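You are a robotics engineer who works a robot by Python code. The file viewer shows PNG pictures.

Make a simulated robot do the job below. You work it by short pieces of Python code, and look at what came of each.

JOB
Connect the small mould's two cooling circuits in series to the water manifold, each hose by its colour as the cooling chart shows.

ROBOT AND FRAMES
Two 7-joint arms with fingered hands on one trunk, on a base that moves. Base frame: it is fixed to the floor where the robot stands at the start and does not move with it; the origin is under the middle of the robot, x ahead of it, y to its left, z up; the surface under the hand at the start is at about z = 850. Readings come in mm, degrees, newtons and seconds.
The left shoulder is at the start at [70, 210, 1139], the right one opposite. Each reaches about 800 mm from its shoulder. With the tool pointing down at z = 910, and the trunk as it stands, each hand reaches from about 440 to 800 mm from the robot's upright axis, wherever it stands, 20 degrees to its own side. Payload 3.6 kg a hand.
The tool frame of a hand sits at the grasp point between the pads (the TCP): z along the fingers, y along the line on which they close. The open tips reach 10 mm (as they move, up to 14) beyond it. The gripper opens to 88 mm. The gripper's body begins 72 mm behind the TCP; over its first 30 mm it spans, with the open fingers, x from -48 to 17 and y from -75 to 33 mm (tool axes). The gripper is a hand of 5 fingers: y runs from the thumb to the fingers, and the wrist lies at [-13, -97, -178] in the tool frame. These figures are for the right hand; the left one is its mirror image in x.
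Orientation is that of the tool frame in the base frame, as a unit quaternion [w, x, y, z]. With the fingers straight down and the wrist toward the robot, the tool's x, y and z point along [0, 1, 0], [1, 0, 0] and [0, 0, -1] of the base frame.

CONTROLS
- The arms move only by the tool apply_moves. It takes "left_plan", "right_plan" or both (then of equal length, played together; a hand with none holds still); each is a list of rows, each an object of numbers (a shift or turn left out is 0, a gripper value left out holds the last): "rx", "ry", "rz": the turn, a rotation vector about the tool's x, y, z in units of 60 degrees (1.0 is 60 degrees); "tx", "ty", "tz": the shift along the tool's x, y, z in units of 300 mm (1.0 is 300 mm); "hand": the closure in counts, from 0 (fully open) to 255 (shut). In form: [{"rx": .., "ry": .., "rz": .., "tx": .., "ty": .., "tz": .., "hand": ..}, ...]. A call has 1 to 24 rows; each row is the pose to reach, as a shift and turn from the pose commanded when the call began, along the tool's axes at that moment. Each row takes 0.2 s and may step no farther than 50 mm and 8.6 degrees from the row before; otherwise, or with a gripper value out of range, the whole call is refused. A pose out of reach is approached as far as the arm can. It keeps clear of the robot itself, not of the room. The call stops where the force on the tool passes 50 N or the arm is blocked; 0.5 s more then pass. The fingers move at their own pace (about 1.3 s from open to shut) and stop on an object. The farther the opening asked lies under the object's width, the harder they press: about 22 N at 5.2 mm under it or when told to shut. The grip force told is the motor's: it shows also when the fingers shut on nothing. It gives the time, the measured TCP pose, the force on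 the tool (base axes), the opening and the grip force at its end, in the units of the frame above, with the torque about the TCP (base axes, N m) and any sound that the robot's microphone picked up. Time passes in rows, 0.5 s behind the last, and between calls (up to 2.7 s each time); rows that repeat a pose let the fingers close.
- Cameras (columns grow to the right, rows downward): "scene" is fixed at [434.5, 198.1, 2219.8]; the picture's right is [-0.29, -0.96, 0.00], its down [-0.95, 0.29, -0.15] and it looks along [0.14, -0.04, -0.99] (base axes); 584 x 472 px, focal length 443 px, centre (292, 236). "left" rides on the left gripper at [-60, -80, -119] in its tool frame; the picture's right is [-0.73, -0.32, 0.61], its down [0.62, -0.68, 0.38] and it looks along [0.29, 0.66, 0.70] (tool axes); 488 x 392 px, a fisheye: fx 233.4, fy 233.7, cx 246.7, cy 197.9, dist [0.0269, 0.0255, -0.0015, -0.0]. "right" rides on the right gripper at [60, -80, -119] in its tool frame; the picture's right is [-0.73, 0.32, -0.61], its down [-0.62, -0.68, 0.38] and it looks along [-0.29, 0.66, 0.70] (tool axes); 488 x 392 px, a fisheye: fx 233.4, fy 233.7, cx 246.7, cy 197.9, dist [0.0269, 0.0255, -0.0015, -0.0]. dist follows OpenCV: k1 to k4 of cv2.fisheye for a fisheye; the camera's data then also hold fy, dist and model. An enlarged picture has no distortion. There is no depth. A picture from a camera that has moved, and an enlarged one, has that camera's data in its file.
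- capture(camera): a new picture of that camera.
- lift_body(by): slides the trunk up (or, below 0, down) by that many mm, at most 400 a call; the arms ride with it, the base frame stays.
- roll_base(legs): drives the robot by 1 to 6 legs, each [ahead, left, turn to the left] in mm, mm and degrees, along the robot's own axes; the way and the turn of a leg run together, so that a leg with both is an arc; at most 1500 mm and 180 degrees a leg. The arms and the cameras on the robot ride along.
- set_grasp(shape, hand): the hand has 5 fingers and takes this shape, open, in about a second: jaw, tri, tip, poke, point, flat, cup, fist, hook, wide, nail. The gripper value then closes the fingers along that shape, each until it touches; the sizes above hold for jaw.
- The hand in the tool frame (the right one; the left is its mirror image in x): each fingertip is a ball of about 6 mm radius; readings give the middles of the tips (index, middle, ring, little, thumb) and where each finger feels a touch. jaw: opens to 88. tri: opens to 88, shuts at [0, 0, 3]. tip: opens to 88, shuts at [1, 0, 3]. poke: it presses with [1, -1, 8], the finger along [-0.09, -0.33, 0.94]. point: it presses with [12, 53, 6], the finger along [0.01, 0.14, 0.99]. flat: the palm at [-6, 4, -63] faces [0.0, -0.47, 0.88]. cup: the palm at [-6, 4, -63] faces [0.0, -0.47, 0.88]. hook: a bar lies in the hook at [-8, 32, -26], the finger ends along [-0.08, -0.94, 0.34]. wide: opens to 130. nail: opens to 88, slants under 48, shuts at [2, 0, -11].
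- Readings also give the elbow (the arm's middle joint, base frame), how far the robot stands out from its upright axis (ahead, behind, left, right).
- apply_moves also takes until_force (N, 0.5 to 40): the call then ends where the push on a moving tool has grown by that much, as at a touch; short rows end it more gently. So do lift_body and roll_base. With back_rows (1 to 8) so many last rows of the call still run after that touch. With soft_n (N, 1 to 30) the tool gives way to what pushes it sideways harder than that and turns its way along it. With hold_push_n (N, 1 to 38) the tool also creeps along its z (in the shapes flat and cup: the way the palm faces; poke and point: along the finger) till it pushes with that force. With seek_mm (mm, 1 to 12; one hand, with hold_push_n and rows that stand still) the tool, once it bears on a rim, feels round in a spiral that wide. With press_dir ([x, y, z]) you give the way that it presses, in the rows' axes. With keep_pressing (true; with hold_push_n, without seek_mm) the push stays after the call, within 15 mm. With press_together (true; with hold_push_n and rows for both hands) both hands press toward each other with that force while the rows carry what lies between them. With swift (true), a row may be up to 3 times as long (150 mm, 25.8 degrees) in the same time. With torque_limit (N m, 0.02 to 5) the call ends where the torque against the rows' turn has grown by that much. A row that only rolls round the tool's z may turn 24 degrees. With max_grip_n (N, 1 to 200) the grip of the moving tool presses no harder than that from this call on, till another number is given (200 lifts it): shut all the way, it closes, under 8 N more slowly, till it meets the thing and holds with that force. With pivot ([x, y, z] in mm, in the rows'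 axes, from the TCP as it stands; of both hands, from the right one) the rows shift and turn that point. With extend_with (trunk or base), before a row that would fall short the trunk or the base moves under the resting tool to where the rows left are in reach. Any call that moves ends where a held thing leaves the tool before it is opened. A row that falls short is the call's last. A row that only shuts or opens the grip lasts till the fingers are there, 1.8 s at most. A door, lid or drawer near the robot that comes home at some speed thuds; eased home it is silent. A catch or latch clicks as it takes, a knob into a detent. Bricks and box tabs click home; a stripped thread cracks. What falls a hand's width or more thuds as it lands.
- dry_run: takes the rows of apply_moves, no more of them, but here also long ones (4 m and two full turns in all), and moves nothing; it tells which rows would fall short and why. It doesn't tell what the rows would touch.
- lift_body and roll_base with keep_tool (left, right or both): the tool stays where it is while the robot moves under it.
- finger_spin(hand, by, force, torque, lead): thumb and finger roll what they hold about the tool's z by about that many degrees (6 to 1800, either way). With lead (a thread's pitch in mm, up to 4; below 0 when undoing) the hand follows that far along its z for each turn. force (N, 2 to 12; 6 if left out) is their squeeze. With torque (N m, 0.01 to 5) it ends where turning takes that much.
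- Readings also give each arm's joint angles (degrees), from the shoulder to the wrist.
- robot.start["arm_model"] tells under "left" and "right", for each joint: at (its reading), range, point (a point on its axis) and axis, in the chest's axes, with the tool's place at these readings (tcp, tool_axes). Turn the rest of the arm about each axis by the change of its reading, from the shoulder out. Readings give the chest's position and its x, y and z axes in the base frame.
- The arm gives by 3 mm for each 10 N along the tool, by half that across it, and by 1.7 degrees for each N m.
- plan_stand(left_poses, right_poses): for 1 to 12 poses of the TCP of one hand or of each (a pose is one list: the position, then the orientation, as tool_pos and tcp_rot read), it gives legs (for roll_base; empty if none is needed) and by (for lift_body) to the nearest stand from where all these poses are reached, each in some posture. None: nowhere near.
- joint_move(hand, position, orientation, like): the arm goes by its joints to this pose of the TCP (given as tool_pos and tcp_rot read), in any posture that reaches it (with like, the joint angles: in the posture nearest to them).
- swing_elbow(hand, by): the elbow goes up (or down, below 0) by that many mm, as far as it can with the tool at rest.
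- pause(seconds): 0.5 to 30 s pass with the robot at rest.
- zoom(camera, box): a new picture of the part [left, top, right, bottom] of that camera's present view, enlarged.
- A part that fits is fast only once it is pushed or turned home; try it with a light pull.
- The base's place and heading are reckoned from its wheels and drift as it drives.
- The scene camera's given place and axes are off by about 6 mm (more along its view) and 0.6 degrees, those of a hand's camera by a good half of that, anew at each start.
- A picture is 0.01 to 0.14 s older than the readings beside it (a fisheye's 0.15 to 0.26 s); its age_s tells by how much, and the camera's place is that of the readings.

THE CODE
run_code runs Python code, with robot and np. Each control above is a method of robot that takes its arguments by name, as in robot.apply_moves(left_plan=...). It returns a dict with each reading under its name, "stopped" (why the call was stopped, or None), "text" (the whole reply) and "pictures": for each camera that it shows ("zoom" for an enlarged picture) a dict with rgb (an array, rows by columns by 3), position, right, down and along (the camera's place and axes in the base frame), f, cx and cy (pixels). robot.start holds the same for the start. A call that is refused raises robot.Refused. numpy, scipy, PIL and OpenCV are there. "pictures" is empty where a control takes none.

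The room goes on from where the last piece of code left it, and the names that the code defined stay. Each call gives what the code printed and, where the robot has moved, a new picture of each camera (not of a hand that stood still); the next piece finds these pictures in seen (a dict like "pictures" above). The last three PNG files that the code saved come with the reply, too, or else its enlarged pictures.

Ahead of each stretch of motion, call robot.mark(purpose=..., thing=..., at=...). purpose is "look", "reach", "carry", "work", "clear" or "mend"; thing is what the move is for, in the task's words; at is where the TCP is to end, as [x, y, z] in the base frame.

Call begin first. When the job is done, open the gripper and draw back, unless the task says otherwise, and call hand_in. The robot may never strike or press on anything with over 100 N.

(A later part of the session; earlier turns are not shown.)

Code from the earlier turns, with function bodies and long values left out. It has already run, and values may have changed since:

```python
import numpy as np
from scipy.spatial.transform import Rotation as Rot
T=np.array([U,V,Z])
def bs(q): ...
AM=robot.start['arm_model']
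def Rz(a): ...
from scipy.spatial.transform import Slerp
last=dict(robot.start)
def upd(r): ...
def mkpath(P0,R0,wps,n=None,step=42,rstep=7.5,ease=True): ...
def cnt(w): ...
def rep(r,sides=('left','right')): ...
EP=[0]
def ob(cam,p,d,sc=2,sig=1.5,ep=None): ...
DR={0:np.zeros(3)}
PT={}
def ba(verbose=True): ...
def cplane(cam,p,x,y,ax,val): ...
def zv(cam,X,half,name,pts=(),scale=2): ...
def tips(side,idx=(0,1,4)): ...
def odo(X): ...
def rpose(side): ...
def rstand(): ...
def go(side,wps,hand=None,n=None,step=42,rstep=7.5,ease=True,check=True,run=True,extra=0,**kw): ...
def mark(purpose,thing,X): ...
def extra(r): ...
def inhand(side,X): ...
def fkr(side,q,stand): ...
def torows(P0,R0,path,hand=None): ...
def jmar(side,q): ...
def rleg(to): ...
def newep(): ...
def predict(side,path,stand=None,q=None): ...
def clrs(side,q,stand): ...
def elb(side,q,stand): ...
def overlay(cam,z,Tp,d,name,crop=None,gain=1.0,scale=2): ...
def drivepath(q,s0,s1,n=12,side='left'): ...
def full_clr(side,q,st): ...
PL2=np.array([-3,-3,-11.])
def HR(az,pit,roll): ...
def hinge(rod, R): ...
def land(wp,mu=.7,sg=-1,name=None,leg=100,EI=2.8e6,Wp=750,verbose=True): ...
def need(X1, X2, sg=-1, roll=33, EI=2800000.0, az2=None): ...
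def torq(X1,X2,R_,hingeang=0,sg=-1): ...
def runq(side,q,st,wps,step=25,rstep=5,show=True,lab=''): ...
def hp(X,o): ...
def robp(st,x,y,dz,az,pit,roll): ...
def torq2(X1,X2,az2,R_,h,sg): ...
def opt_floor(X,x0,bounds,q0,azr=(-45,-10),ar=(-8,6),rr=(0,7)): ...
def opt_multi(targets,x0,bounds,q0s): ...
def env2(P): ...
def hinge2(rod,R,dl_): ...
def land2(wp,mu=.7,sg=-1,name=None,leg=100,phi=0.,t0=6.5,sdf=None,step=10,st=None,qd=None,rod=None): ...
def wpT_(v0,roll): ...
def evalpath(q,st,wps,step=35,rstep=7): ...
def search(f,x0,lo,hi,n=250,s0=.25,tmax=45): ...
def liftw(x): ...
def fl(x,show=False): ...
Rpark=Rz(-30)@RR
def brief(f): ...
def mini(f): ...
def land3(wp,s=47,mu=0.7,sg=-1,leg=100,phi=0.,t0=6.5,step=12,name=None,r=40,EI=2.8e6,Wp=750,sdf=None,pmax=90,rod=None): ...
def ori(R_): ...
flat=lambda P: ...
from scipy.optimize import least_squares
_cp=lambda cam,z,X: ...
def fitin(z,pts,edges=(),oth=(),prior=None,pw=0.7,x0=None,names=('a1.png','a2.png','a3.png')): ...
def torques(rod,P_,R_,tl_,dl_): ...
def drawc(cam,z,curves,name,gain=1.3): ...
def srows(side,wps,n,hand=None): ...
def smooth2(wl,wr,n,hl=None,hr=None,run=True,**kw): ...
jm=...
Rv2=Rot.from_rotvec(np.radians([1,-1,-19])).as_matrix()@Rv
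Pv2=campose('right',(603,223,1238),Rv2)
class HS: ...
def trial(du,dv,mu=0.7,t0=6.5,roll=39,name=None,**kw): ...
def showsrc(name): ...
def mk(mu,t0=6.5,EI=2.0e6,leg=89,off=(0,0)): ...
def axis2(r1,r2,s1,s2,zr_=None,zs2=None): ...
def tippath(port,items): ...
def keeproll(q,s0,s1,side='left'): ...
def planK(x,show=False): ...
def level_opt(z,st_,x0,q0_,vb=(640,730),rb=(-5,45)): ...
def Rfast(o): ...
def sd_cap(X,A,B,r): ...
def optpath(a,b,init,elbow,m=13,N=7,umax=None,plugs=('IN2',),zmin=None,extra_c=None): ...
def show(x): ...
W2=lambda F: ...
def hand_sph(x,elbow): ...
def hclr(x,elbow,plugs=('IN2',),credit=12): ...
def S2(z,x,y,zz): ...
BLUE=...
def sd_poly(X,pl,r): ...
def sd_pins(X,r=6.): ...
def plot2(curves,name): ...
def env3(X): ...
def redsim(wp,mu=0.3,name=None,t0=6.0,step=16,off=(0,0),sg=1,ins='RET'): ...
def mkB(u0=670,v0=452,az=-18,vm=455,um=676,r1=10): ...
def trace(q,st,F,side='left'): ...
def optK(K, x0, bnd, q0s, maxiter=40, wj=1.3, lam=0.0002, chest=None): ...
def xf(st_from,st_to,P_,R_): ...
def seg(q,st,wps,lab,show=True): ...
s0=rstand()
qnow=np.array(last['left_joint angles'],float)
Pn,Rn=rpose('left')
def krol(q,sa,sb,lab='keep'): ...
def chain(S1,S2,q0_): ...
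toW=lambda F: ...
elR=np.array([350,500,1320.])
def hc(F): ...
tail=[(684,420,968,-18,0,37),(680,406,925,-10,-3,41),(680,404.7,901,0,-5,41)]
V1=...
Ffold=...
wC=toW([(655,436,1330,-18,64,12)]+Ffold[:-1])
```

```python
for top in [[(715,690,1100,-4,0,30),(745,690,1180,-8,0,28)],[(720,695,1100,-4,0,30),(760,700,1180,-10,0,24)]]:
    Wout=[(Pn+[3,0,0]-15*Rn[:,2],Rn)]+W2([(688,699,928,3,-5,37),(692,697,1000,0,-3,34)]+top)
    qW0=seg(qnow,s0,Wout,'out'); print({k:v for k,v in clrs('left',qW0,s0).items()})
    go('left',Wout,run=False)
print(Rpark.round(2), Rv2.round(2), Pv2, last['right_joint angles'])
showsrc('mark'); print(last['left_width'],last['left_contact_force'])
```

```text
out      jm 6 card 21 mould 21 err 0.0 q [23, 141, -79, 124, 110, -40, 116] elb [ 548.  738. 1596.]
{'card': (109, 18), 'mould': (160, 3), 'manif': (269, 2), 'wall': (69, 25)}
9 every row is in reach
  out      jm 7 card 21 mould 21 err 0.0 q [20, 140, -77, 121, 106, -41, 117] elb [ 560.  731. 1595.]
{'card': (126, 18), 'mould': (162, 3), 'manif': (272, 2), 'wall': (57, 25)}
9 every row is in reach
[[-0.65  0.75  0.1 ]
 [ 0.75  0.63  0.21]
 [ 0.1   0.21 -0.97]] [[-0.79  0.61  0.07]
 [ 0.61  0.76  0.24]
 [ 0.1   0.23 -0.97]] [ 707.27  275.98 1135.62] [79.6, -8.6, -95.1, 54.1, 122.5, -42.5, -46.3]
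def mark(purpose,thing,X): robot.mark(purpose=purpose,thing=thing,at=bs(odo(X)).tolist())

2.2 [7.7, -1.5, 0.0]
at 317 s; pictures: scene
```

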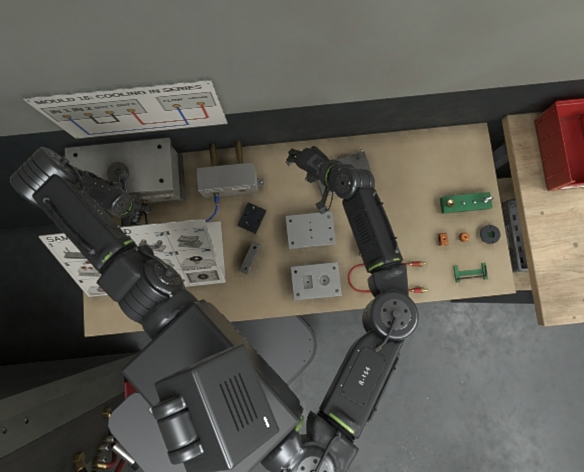

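```python
Pn,Rn=rpose('left');s0=rstand()
Wout=[(Pn+[3,0,0]-15*Rn[:,2],Rn)]+W2([(688,699,928,3,-5,37),(692,697,1000,0,-3,34),(715,690,1100,-4,0,30),(742,690,1168,-8,0,28)])
pl=[(Pn+[2,0,0],Rn),(Pn+[3,0,0],Rn),(Pn+[3,0,0]-2*Rn[:,2],Rn)]
pl+=mkpath(*pl[-1],Wout,n=15)
hl=[cnt(14)]+[cnt(21)]*9+list(np.linspace(cnt(21),cnt(26),len(pl)-10))
PR_,RR_=rpose('right')
Rb=Rz(s0[2]);Ppk=Rb@np.array([430,-280,-190.])+[s0[0],s0[1],s0[3]];Rpk=Rb@Rz(5)@RR_
pr=mkpath(PR_,RR_,[((PR_+Ppk)/2+[40,-30,10],Slerp([0,1],Rot.from_matrix([RR_,Rpk]))(0.5).as_matrix()),(Ppk,Rpk)],n=len(pl))
rl=torows(Pn,Rn,pl,hl);rr=torows(PR_,RR_,pr)
print(np.linalg.norm(np.diff([p[0] for p in pr],axis=0),axis=1).max(),Ppk)
t=robot.dry_run(left_plan=rl,right_plan=rr)['text'];print([l for l in t.split('\n') if 'fingertips' not in l][:4])
qs,_=predict('right',pr);print(qs[-1].round(),min(jmar('right',x) for x in qs))
print(np.round([p[0]+p[1]@PL2 for p in pl]))
```

```text
33.97558367445399 [ 261.17  -44.73 1199.8 ]
['every row is in reach']
[ 107.   91. -115.  121.  111.  -37.  -26.] 16.652570692189837
[[ 704.  701.  900.]
 [ 705.  701.  900.]
 [ 705.  702.  901.]
 [ 705.  708.  908.]
 [ 697.  705.  919.]
 [ 688.  699.  934.]
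 [ 689.  698.  955.]
 [ 690.  698.  978.]
 [ 692.  697. 1000.]
 [ 695.  696. 1021.]
 [ 699.  694. 1042.]
 [ 704.  692. 1063.]
 [ 710.  691. 1084.]
 [ 716.  690. 1104.]
 [ 723.  690. 1125.]
 [ 731.  690. 1144.]
 [ 739.  690. 1161.]
 [ 742.  690. 1168.]]
at 317 s; pictures: scene
```

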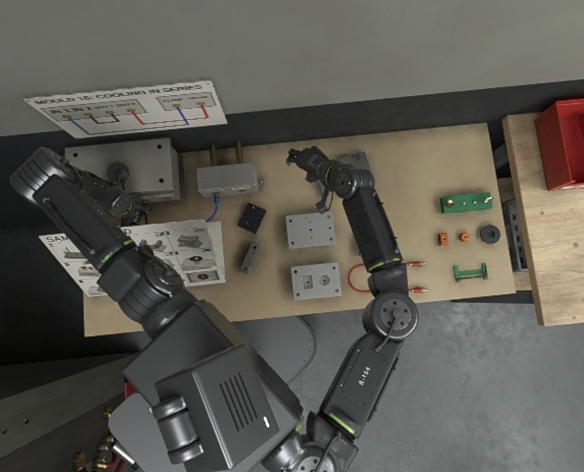

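```python
mark('clear','black hose plug in OUT 1',pl[-1][0])
r=upd(robot.apply_moves(left_plan=rl,right_plan=rr));rep(r);print(rpose('left')[0],rpose('right')[0],extra(r))
```

```text
t 321.9 stopped None stand [ 221.66  469.17  -52.77 1389.6 ]
left P [ 743.6   688.77 1157.3 ] F [-0.06 -0.22 -0.4 ] w 25.9 g 0.0 q [26.6, 139.4, -81.1, 123.8, 104.7, -40.9, 119.2]
right P [ 260.59  -40.39 1199.5 ] F [-0.   -0.51  0.2 ] w 45.7 g 0.0 q [94.7, 91.4, -103.0, 122.3, 110.0, -36.4, -25.4]
[ 736.09  689.36 1157.3 ] [ 259.38  -43.94 1199.5 ] ["left joints allow a turn about the tool's z of: [180.0, -80.0]", "right joints allow a turn about the tool's z of: [80.0, -100.0]"]
at 322 s; pictures: scene, right, left
```

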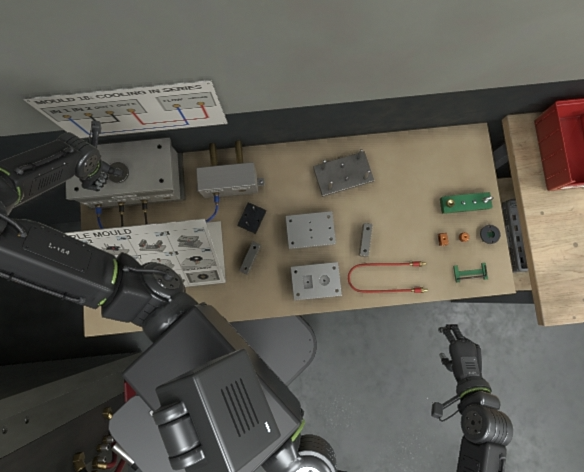

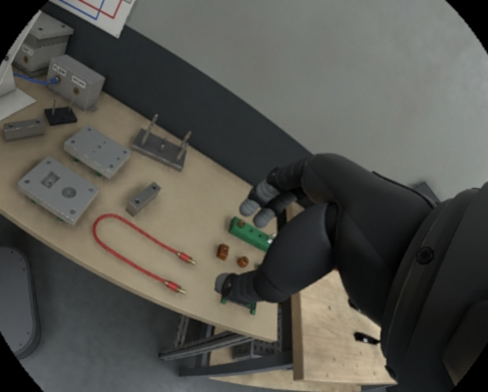

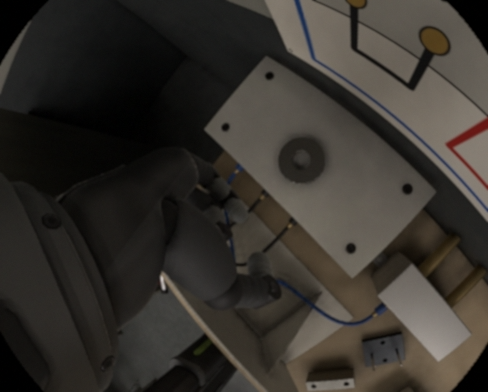

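```python
zc1=robot.zoom(camera='left',box=[200,190,400,390])['pictures']['zoom']
drawc('left',zc1,[BLUE,[(640,568,853),(582,568,1057)],[PT['OUT2'],PT['OUT2']-[36,0,0]],[PT['RET'],PT['RET']-[36,0,0]]],'a1.png',gain=2.0)
zc2=zv('scene',np.array([690,660,890.]),45,'a2.png')
zc3=zv('scene',np.array([420,-70,858.]),24,'a3.png')
```

```text
at 322 s; pictures: a1.png, a2.png, a3.png
```

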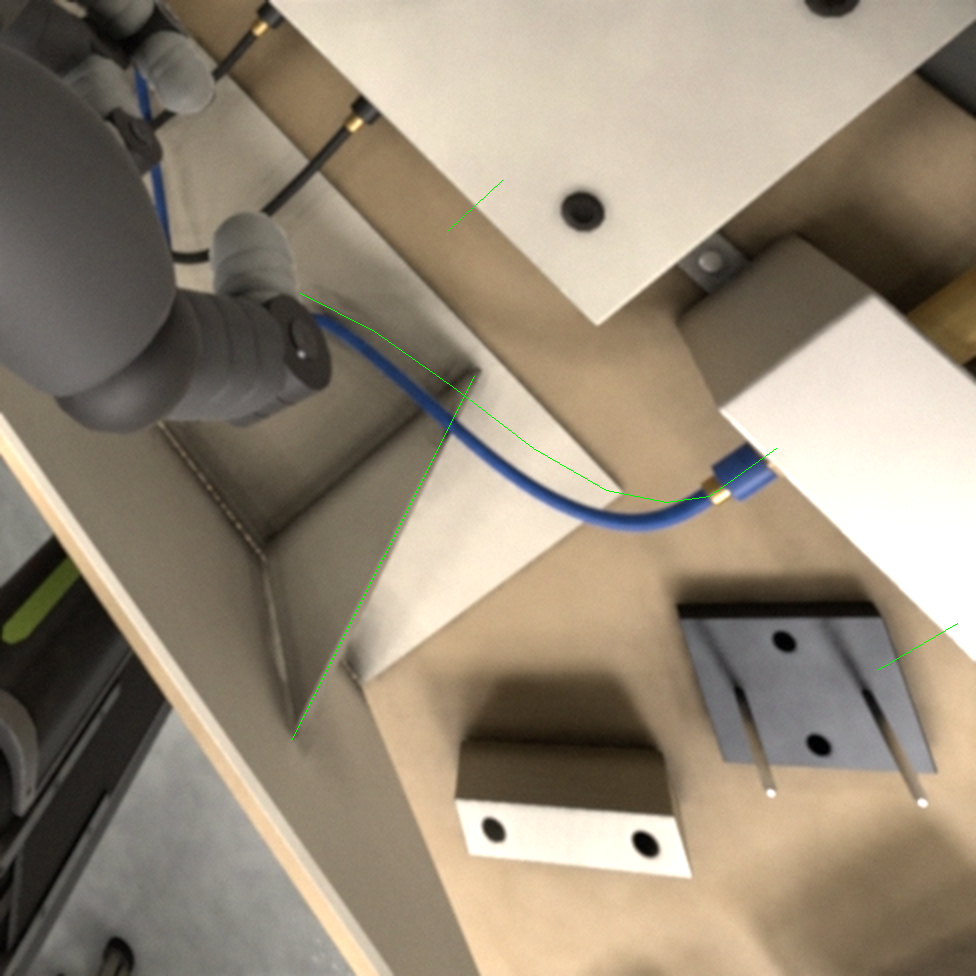

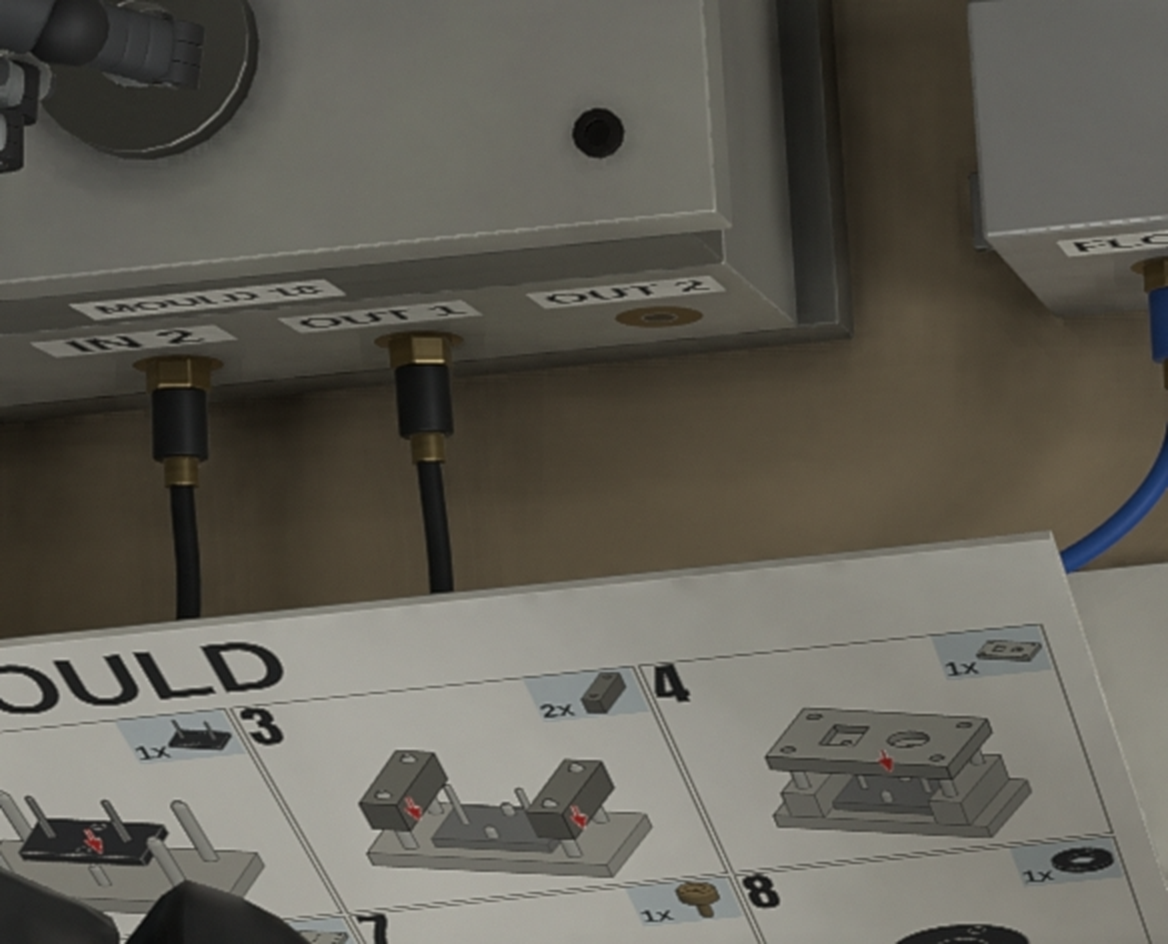

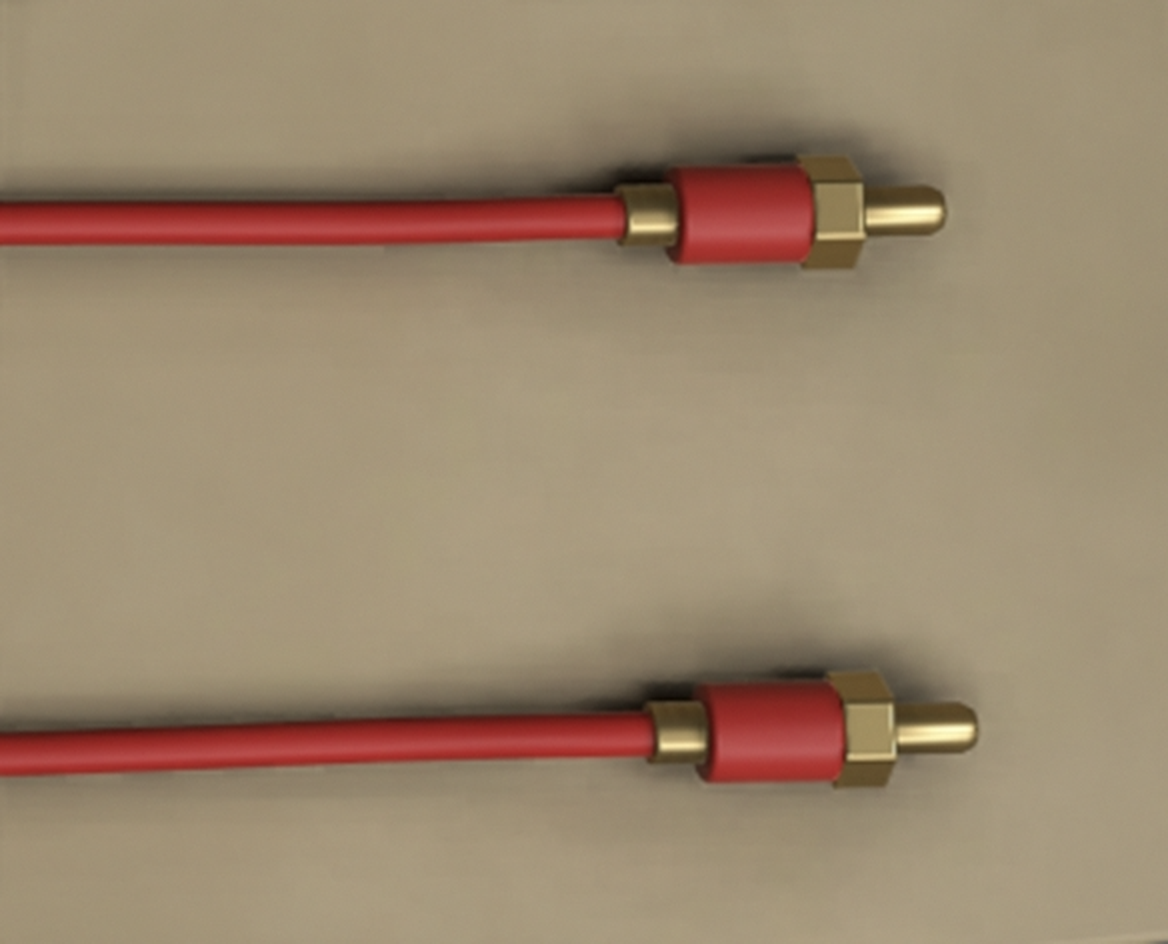

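```python
print([cplane('left',zc1,x/2,y/2,2,z).round() for x,y,z in[(715,495,899),(680,513,899),(635,522,898),(570,507,898),(510,472,897),(450,425,897),(380,360,894),(320,320,892)]],cplane('left',zc1,450/2,425/2,1,568).round())
r2T=S2(zc3,979,724,858.5);r2B=S2(zc3,652,733,858.5);r1T=S2(zc3,947,208,858.5);r1B=S2(zc3,622,215,858.5);print(r2T,r2B,r1T,r1B)
S1=np.array([-50,10,-3,1390.])
s0=rstand();qn=np.array(last['left_joint angles'],float)
print([full_clr('left',qn,s_)[:2] for s_ in drivepath(qn,s0,S1)])
mark('reach','red hose plug',np.array([381,-78,869.]))
r=upd(robot.roll_base(legs=[rleg(S1[:3])]));rep(r);print(rstand(),extra(r));newep()
```

```text
[array([699., 484., 899.]), array([682., 486., 899.]), array([664., 492., 898.]), array([646., 512., 898.]), array([635., 537., 897.]), array([629., 568., 897.]), array([622., 610., 894.]), array([611., 644., 892.])] [628. 568. 896.]
[ 376.9 -126.5  858.5] [380.7 -76.2 858.5] [ 456.4 -133.2  858.5] [460.5 -82.8 858.5]
[(55, 158), (35, 182), (42, 218), (88, 262), (137, 310), (183, 359), (228, 408), (271, 453), (314, 496), (355, 537), (394, 577), (432, 617)]
t 325.8 stopped None stand [ -51.74   10.72   -2.92 1390.1 ]
left P [ 118.77  550.86 1157.1 ] F [ 0.65  0.33 -0.5 ] w 25.9 g 0.0 q [26.6, 139.4, -81.2, 123.7, 104.8, -40.9, 119.0]
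right P [ 363.6  -288.07 1199.4 ] F [ 0.92 -1.04  0.6 ] w 45.7 g 0.2 q [94.7, 91.3, -102.9, 122.2, 110.0, -36.3, -25.3]
[ -53.37    4.47   -2.42 1390.1 ] []
at 326 s; pictures: scene, right, left
```

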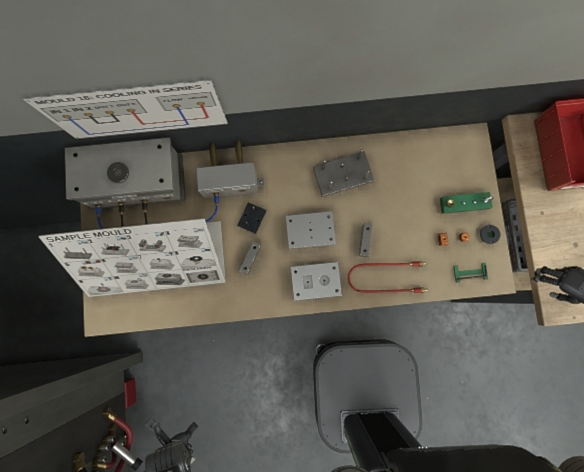

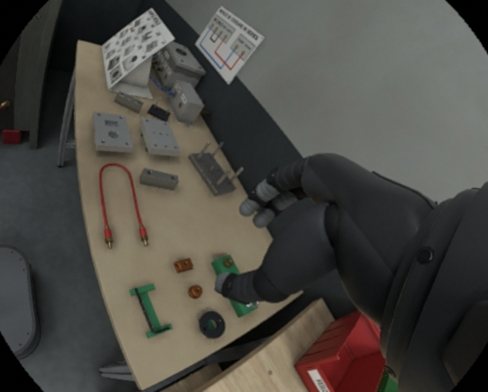

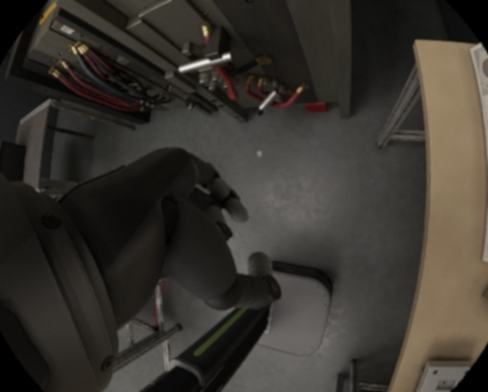

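```python
BLUE=np.array([(699,484,899),(682,486,899),(664,492,898),(646,512,898),(635,537,897),(629,568,897),(622,610,894),(611,644,892)],float)
print({k:np.round(v).astype(int).tolist() for k,v in PT.items()})
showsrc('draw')
zA=zv('right',np.array([420,-105,858.]),32,'a1.png',pts=[r1T,r1B,r2T,r2B])
zB=zv('right',np.array([560,290,890.]),55,'a2.png')
```

```text
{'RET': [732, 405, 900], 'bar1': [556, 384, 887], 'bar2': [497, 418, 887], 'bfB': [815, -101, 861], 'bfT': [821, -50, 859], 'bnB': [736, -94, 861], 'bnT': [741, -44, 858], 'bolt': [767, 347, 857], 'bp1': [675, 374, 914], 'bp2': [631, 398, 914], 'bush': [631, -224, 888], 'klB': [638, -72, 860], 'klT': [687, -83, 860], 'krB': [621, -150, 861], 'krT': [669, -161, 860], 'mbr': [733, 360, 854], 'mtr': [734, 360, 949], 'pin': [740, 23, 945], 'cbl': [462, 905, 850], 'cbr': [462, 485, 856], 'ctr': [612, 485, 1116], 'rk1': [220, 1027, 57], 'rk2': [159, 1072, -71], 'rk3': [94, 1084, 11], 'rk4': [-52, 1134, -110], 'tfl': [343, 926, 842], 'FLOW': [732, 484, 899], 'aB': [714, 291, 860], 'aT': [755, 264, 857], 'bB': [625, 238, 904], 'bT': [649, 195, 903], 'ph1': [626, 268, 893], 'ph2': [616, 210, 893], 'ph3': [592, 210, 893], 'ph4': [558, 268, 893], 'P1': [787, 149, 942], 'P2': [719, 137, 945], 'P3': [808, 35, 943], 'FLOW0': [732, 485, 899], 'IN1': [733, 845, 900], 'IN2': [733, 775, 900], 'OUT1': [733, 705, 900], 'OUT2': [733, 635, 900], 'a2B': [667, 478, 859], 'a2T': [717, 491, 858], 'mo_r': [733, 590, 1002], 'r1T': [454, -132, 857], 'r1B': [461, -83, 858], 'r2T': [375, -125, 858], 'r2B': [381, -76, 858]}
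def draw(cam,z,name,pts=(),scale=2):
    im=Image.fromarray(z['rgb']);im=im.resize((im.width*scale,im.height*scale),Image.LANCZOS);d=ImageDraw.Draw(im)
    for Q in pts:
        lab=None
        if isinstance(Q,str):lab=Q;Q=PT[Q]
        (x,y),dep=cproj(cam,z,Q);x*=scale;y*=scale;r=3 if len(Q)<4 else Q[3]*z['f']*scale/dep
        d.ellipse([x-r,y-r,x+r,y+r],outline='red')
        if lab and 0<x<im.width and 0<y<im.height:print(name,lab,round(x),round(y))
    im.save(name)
at 326 s; pictures: a1.png, a2.png
```

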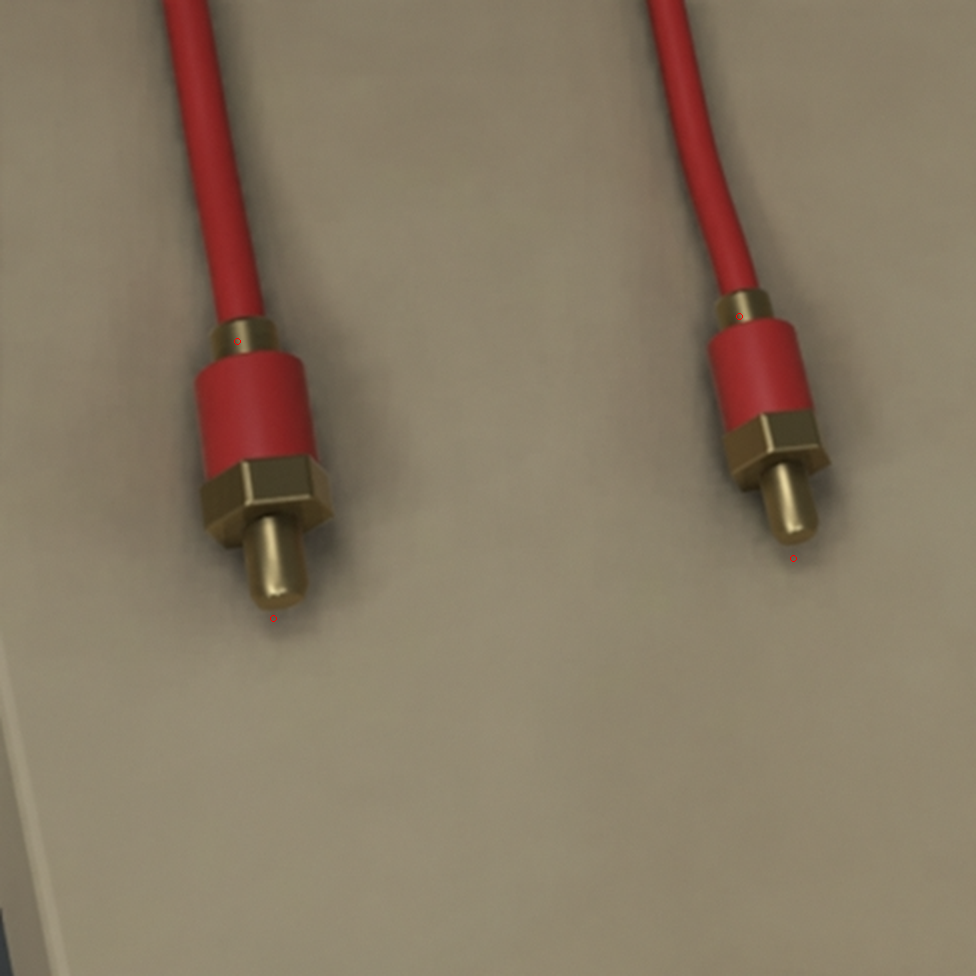

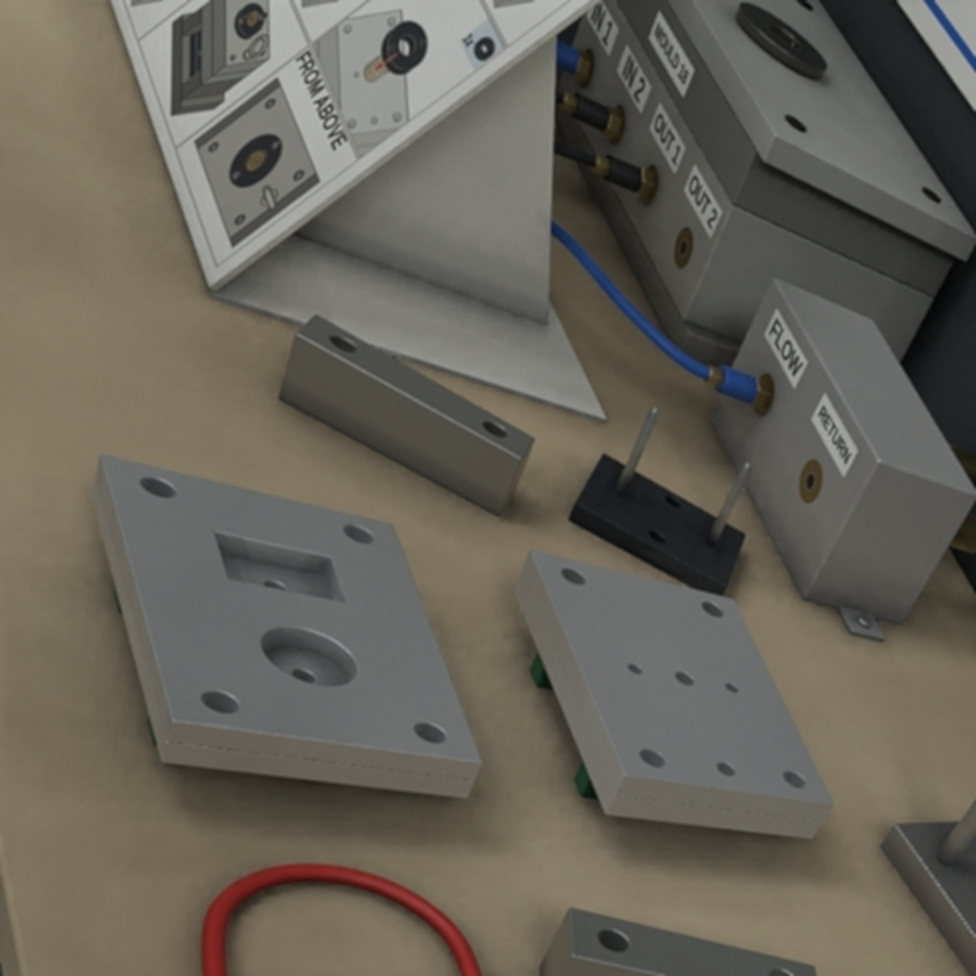

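```python
ob('right',zA,dict(r2T=(279,593),r2B=(243,338),r1T=(796,532),r1B=(743,308)))
ob('right',zB,dict(RET=(810,481),OUT2=(683,247),bp1=(746,465),bp2=(654,409),bolt=(863,622)))
ba(verbose=False);S1=rstand();print(S1,DR[EP[0]],PT['r2T'],PT['r2B'])
S2s=np.array([170,0,-3,1390.])
Ppre,Rpre=hp((381,-78,935),(-95,5,4))
cands=[]
for j3 in(-70,-85,-100,-110,-120,-130):
    rg=np.array(AM['left']['range'],float)
    f=lambda q:np.r_[fkr('left',q,S1)[0]-Ppre,Rot.from_matrix(Rpre.T@fkr('left',q,S1)[1]).as_rotvec()*200,q[2]-j3]
    q=least_squares(f,[50,20,j3,85,20,-55,100]).x;cands.append(q);print(j3,q.round(),elb('left',q,S1).round())
Flift=[(381,-76,900,-95,12,4),(395,-60,1000,-95,38,4),(435,-35,1150,-92,57,4),(470,-10,1320,-85,64,6),(490,40,1400,-74,64,8),(500,220,1405,-45,64,10),(440,405,1400,-20,64,12)]
for q in cands[1:5]:
    print(q.round());q=seg(q,S1,W2([(381,-78,858.5,-95,4,4)]),'pick');q=seg(q,S1,W2(Flift[:5]),'lift');q=seg(q,S1,W2(Flift[5:]),'swing')
    q=seg(q,S2s,W2([(655,436,1350,-18,64,12)]+Ffold[:4]),'fold');q=seg(q,S2s,W2(Ffold[4:]),'RET')
```

```text
[ -55.2     6.98   -3.34 1390.1 ] [-0.59 -7.84 -0.42] [ 375.37 -125.26  855.22] [379.03 -78.81 856.23]
-70 [ 30.  10. -70.  88.   2. -73.  71.] [ 189.  228. 1130.]
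-85 [ 42.  12. -85.  88.  11. -72.  84.] [ 232.  238. 1164.]
-100 [  53.   12. -100.   88.   19.  -69.   96.] [ 270.  233. 1204.]
-110 [  61.   10. -110.   88.   24.  -66.  105.] [ 290.  223. 1234.]
-120 [  69.    6. -120.   88.   28.  -62.  113.] [ 306.  205. 1265.]
-130 [  76.    1. -130.   88.   33.  -57.  122.] [ 317.  181. 1297.]
[ 42.  12. -85.  88.  11. -72.  84.]
  pick     jm 13 card 367 mould 576 err 0.0 q [37, 7, -88, 70, 6, -60, 86] elb [ 214.  210. 1147.]
  lift     jm 22 card 324 mould 519 err 0.0 q [71, 48, -52, 117, 59, -55, 105] elb [ 254.  413. 1334.]
  swing    jm 16 card 292 mould 486 err 0.0 q [58, 108, -49, 128, 54, -42, 135] elb [ -12.  515. 1446.]
  fold     jm 17 card 20 mould 92 err 0.0 q [47, 73, -65, 84, 64, -57, 94] elb [ 358.  487. 1319.]
  RET      jm 12 card 13 mould 96 err 0.0 q [48, 42, -67, 37, 77, -66, 85] elb [ 447.  383. 1233.]
[  53.   12. -100.   88.   19.  -69.   96.]
  pick     jm 16 card 359 mould 561 err 0.0 q [47, 6, -103, 70, 14, -58, 98] elb [ 246.  204. 1176.]
  lift     jm 24 card 317 mould 515 err 0.0 q [89, 53, -74, 117, 61, -44, 114] elb [ 243.  432. 1393.]
  swing    jm 16 card 292 mould 486 err 0.0 q [87, 104, -72, 128, 55, -50, 127] elb [  -3.  521. 1401.]
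  fold     jm 17 card 20 mould 92 err 0.0 q [69, 74, -94, 84, 69, -51, 98] elb [ 369.  488. 1347.]
  RET      jm 20 card 17 mould 96 err 0.0 q [56, 43, -92, 37, 97, -59, 85] elb [ 460.  386. 1254.]
[  61.   10. -110.   88.   24.  -66.  105.]
  pick     jm 18 card 363 mould 561 err 0.0 q [53, 4, -113, 70, 19, -56, 105] elb [ 264.  194. 1197.]
  lift     jm 26 card 316 mould 513 err 0.0 q [102, 54, -91, 117, 61, -36, 120] elb [ 235.  435. 1433.]
  swing    jm 16 card 292 mould 486 err 0.0 q [107, 103, -88, 128, 55, -54, 124] elb [   4.  522. 1379.]
  fold     jm 17 card 20 mould 92 err 0.0 q [85, 72, -115, 84, 73, -46, 100] elb [ 379.  486. 1368.]
  RET      jm 26 card 21 mould 96 err 0.0 q [62, 42, -109, 37, 110, -55, 84] elb [ 470.  383. 1267.]
[  69.    6. -120.   88.   28.  -62.  113.]
  pick     jm 22 card 373 mould 571 err 0.0 q [59, 1, -123, 70, 24, -54, 113] elb [ 279.  178. 1219.]
  lift     jm 26 card 317 mould 515 err 0.0 q [118, 53, -110, 117, 59, -28, 130] elb [ 225.  431. 1479.]
  swing    jm 16 card 292 mould 486 err 0.0 q [130, 104, -108, 128, 55, -58, 120] elb [  13.  520. 1354.]
  fold     jm 6 card 20 mould 92 err 0.0 q [103, 68, -141, 84, 80, -38, 102] elb [ 398.  477. 1398.]
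  RET      jm 6 card 23 mould 96 err 0.0 q [67, 41, -125, 37, 125, -51, 81] elb [ 480.  377. 1277.]
at 326 s; pictures: none, as the robot has not moved
```

```python
r2=(PT['r2B']+[380.7,-76.2,0])/2;dr2=np.array([376.9,-126.5])-[380.7,-76.2];az2=np.degrees(np.arctan2(dr2[1],dr2[0]));print(r2,az2)
Ppre,Rpre=hp((380,-80,950),(az2,5,4))
f=lambda q:np.r_[fkr('left',q,S1)[0]-Ppre,Rot.from_matrix(Rpre.T@fkr('left',q,S1)[1]).as_rotvec()*200,q[2]+104]
qpre=least_squares(f,[55,12,-105,88,20,-66,100]).x;print(qpre.round())
qn=np.array(last['left_joint angles'],float)
for t in np.linspace(0,1,11):
    q=qn+(qpre-qn)*t;P_,R_=fkr('left',q,S1);print(round(t,1),P_.round(),full_clr('left',q,S1)[:2],elb('left',q,S1).round())
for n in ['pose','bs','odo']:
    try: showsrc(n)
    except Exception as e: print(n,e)
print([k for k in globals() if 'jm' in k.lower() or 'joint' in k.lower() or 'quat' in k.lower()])
```

```text
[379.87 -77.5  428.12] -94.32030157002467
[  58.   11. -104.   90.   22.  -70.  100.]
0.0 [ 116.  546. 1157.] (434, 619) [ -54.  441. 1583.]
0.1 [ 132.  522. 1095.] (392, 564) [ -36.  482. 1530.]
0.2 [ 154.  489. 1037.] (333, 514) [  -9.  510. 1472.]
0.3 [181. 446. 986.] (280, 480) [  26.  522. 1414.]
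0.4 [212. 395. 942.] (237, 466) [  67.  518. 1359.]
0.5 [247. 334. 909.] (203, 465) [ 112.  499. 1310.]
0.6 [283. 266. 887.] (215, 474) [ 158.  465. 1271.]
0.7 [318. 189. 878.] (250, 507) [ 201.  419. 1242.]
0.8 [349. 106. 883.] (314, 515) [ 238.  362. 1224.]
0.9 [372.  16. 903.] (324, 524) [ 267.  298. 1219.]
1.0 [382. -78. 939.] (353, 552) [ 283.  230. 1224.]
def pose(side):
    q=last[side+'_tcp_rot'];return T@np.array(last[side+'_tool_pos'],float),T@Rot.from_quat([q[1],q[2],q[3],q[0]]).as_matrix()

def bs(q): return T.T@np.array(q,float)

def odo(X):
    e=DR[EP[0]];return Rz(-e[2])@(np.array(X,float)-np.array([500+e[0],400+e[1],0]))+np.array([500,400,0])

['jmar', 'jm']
at 326 s; pictures: none, as the robot has not moved
```

```python
print(type(jm))
Pj,Rj=hp((385,-50,1040),(-92,26,4))
for j3 in(-92,-97,-102):
    f=lambda q:np.r_[fkr('left',q,S1)[0]-Pj,Rot.from_matrix(Rj.T@fkr('left',q,S1)[1]).as_rotvec()*200,q[2]-j3]
    qj=least_squares(f,[55,25,-95,108,30,-66,100]).x;print(qj.round());seg(qj,S1,W2([(380,-80,900,az2,5,4),(380,-80,858.5,az2,5,4)]),'down')
j3=-95;qj=least_squares(f,qj).x
for t in np.linspace(0,1,11):
    q=qn+(qj-qn)*t;P_,R_=fkr('left',q,S1);print(round(t,1),P_.round(),full_clr('left',q,S1)[:2],elb('left',q,S1).round())
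```

```text
<class 'numpy.float64'>
[ 57.  30. -92. 111.  21. -60. 104.]
  down     jm 17 card 324 mould 524 err 0.0 q [47, 6, -104, 70, 14, -58, 99] elb [ 247.  204. 1177.]
[ 61.  30. -97. 111.  21. -59. 109.]
  down     jm 18 card 324 mould 523 err 0.0 q [50, 5, -108, 70, 16, -57, 103] elb [ 255.  200. 1186.]
[  66.   29. -102.  111.   21.  -57.  113.]
  down     jm 19 card 325 mould 524 err 0.0 q [53, 4, -113, 70, 18, -56, 107] elb [ 263.  194. 1196.]
0.0 [ 116.  546. 1157.] (434, 619) [ -54.  441. 1583.]
0.1 [ 137.  517. 1105.] (393, 568) [ -41.  477. 1537.]
0.2 [ 164.  480. 1058.] (346, 525) [ -20.  503. 1488.]
0.3 [ 195.  436. 1019.] (300, 494) [   9.  518. 1439.]
0.4 [229. 385. 988.] (246, 481) [  43.  522. 1391.]
0.5 [266. 327. 967.] (216, 476) [  83.  514. 1348.]
0.6 [302. 261. 956.] (227, 475) [ 124.  495. 1311.]
0.7 [335. 189. 956.] (258, 497) [ 166.  466. 1282.]
0.8 [363. 112. 969.] (319, 527) [ 207.  427. 1261.]
0.9 [381.  31. 993.] (321, 517) [ 243.  380. 1249.]
1.0 [ 387.  -52. 1029.] (321, 519) [ 273.  328. 1246.]
at 326 s; pictures: none, as the robot has not moved
```

```python
def jmove(side,P_,R_,like):
    e=DR[EP[0]];x,y,z,w=Rot.from_matrix(T.T@Rz(-e[2])@R_).as_quat()
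    r=upd(robot.joint_move(hand=side,position=bs(odo(P_)).tolist(),orientation=[float(w),float(x),float(y),float(z)],like=[float(a) for a in like]));rep(r,(side,));print(' room',rpose(side)[0],extra(r));return r
mark('reach','red hose plug',hp((380,-80,858.5),(az2,5,4))[0])
r=jmove('left',Pj,Rj,qj);print(ori(rpose('left')[1]))
go('left',W2([(381,-76,930,az2,9,4),(380,-80,888,az2,5,4)]),hand=cnt(24),step=30,rstep=6)
zl=zv('left',(r2T+r2B)/2,62,'a1.png',pts=[r2T,r2B]+tips('left'))
```

```text
t 329.7 stopped None stand [ -50.19   10.62   -2.92 1390.3 ]
left P [ 391.79  -44.77 1029.8 ] F [0.53 0.92 0.2 ] w 25.9 g 0.1 q [55.0, 30.5, -90.1, 112.1, 19.8, -61.3, 103.1]
 room [ 387.91  -51.8  1029.8 ] []
(np.float64(-91.90025958789627), np.float64(25.928961482397817), np.float64(3.949305524131249))
t 331.6 stopped None stand [ -49.2     8.67   -2.92 1389.4 ]
left P [386.24 -70.42 875.5 ] F [0.47 0.19 0.2 ] w 24.6 g 0.0 q [49.0, 9.0, -101.5, 79.1, 14.6, -62.7, 98.1]
 room [382.17 -77.41 875.5 ] []
at 332 s; pictures: scene, left, a1.png
```

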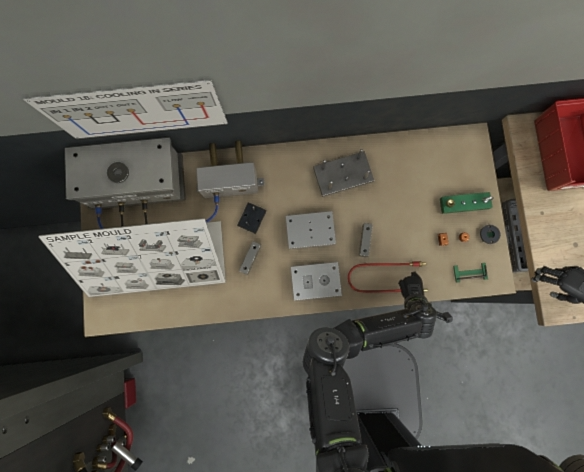

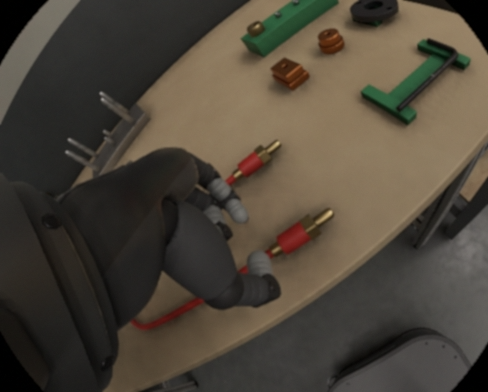

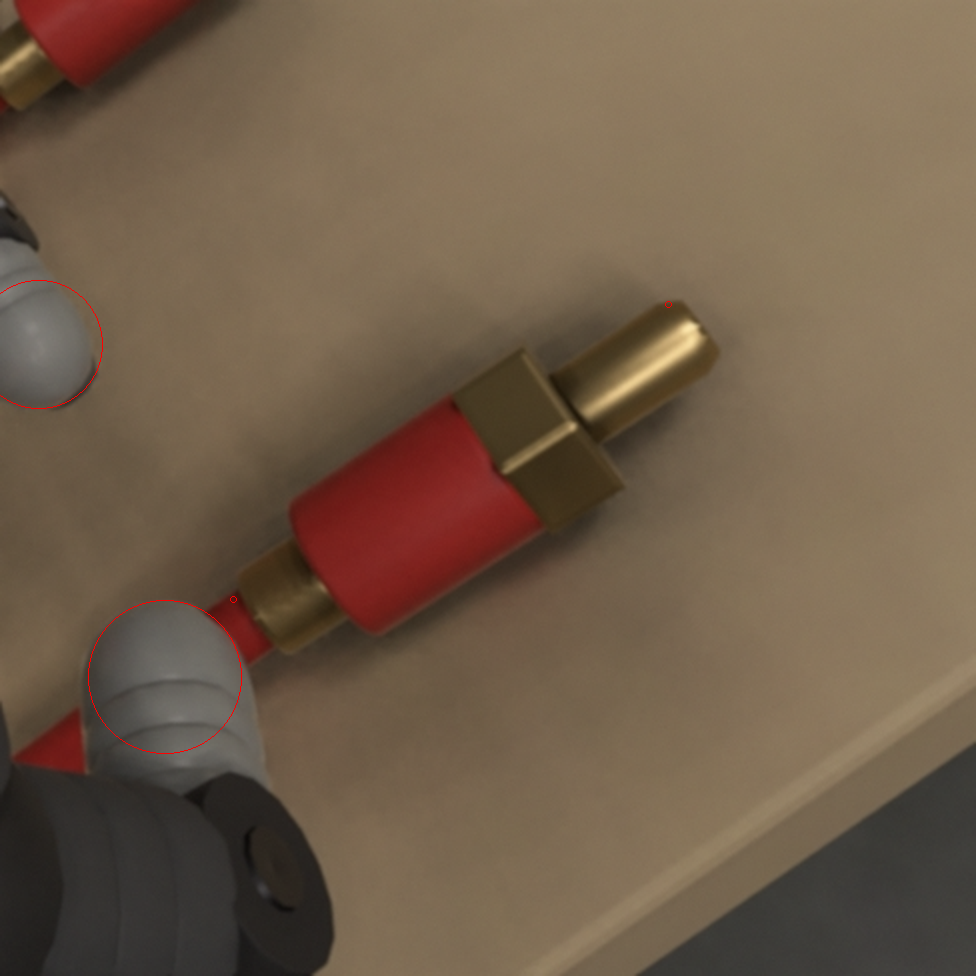

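```python
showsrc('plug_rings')
for zz in(857,858.5):
    A=cplane('left',zl,703/2,326/2,2,zz);B=cplane('left',zl,263/2,615/2,2,zz);d=(A-B)/np.linalg.norm(A-B);print(A.round(1),B.round(1),np.linalg.norm(A-B).round(1),np.degrees(np.arctan2(d[1],d[0])).round(1))
overlay('left',zl,A,d,'a1.png',gain=1.3)
print(inhand('left',A-47*d),last['left_fingertips'])
```

```text
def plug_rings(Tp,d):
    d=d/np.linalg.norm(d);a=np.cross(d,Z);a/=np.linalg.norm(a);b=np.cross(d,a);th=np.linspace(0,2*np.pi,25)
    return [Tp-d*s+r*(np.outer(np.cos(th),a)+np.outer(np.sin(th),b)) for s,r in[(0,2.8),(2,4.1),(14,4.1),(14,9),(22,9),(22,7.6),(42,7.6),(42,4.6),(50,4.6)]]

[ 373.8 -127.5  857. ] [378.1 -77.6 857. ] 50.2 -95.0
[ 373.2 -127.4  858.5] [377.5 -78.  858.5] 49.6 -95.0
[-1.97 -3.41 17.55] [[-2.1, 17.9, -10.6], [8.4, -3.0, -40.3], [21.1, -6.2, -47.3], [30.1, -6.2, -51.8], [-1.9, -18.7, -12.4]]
at 332 s; pictures: a1.png
```

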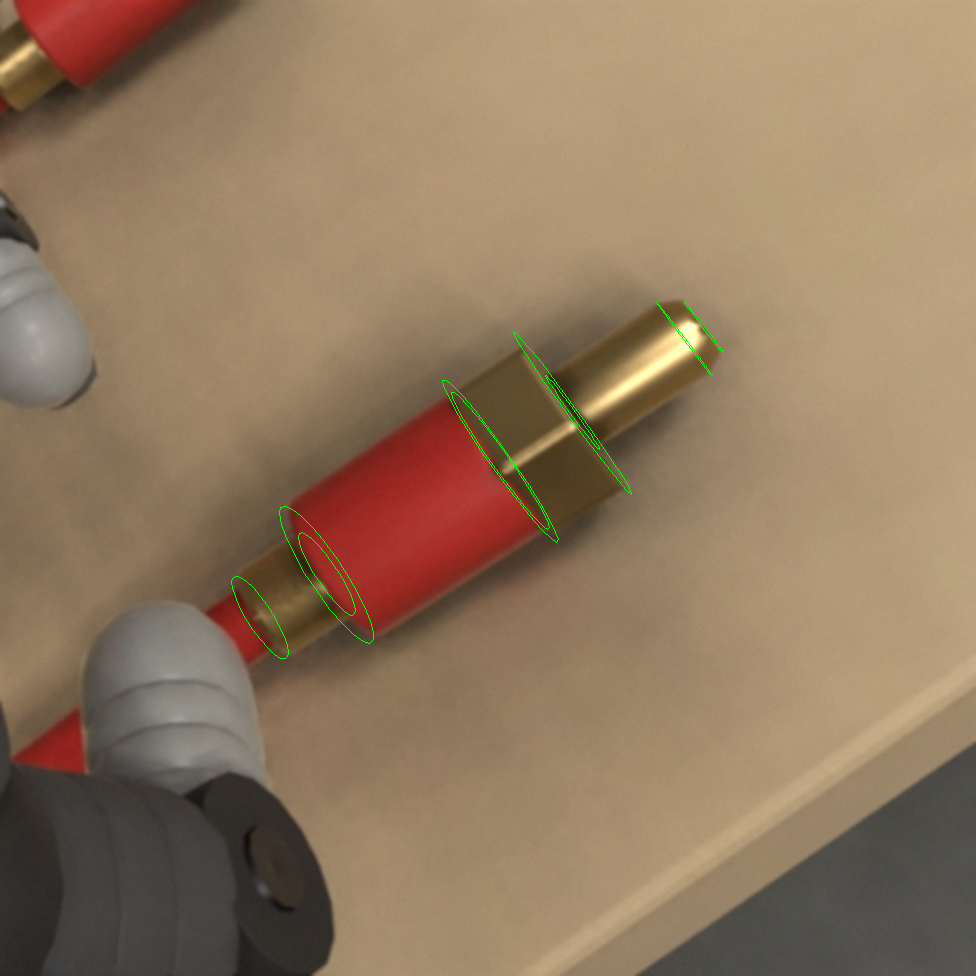

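```python
A=cplane('left',zl,703/2,326/2,2,857.8);B=cplane('left',zl,263/2,615/2,2,857.8);d=(A-B)/np.linalg.norm(A-B);X47=A-47*d
P0,R0=rpose('left');Rg=HR(-95,5,4);Pg=X47-Rg@np.array([-2,-3,-11.5]);print(X47,Pg,P0)
ts=np.cumsum([6,6,6,4,3,2,1.5,1.5,1.5,1.5]);L_=P0[2]-Pg[2]
path=[(np.r_[P0[:2]+(Pg[:2]-P0[:2])*min(1,t/(L_-6)),P0[2]-t],Rg) for t in ts]
r=upd(robot.apply_moves(left_plan=torows(P0,R0,path),until_force=2.5));rep(r,('left',));print(rpose('left')[0],extra(r),inhand('left',X47))
zl=zv('left',(A+B)/2,62,'a1.png',pts=tips('left'))
```

```text
[377.52 -80.66 857.8 ] [379.79 -79.88 845.99] [382.17 -77.41 875.5 ]
t 334.3 stopped stopped in row 10 (left hand): the force on the tool changed by as much as was asked; the commanded pose now lies on the row's line, as far along as the tool got stand [ -49.26    8.46   -2.92 1389.4 ]
left P [382.99 -74.11 846.5 ] F [-0.35  0.75  0.5 ] w 24.6 g 0.0 q [45.9, 6.2, -102.0, 71.9, 11.6, -58.8, 98.3]
[378.89 -81.08 846.5 ] ['left_touch: [[-2.8, 16.3, -5.3], -, -, -, -]', "left joints allow a turn about the tool's z of: [110.0, -60.0]", "stopped in row 10 (left hand): the force on the tool changed by as much as was asked; the commanded pose now lies on the row's line, as far along as the tool got"] [ -0.62  -2.13 -11.17]
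at 334 s; pictures: scene, left, a1.png
```

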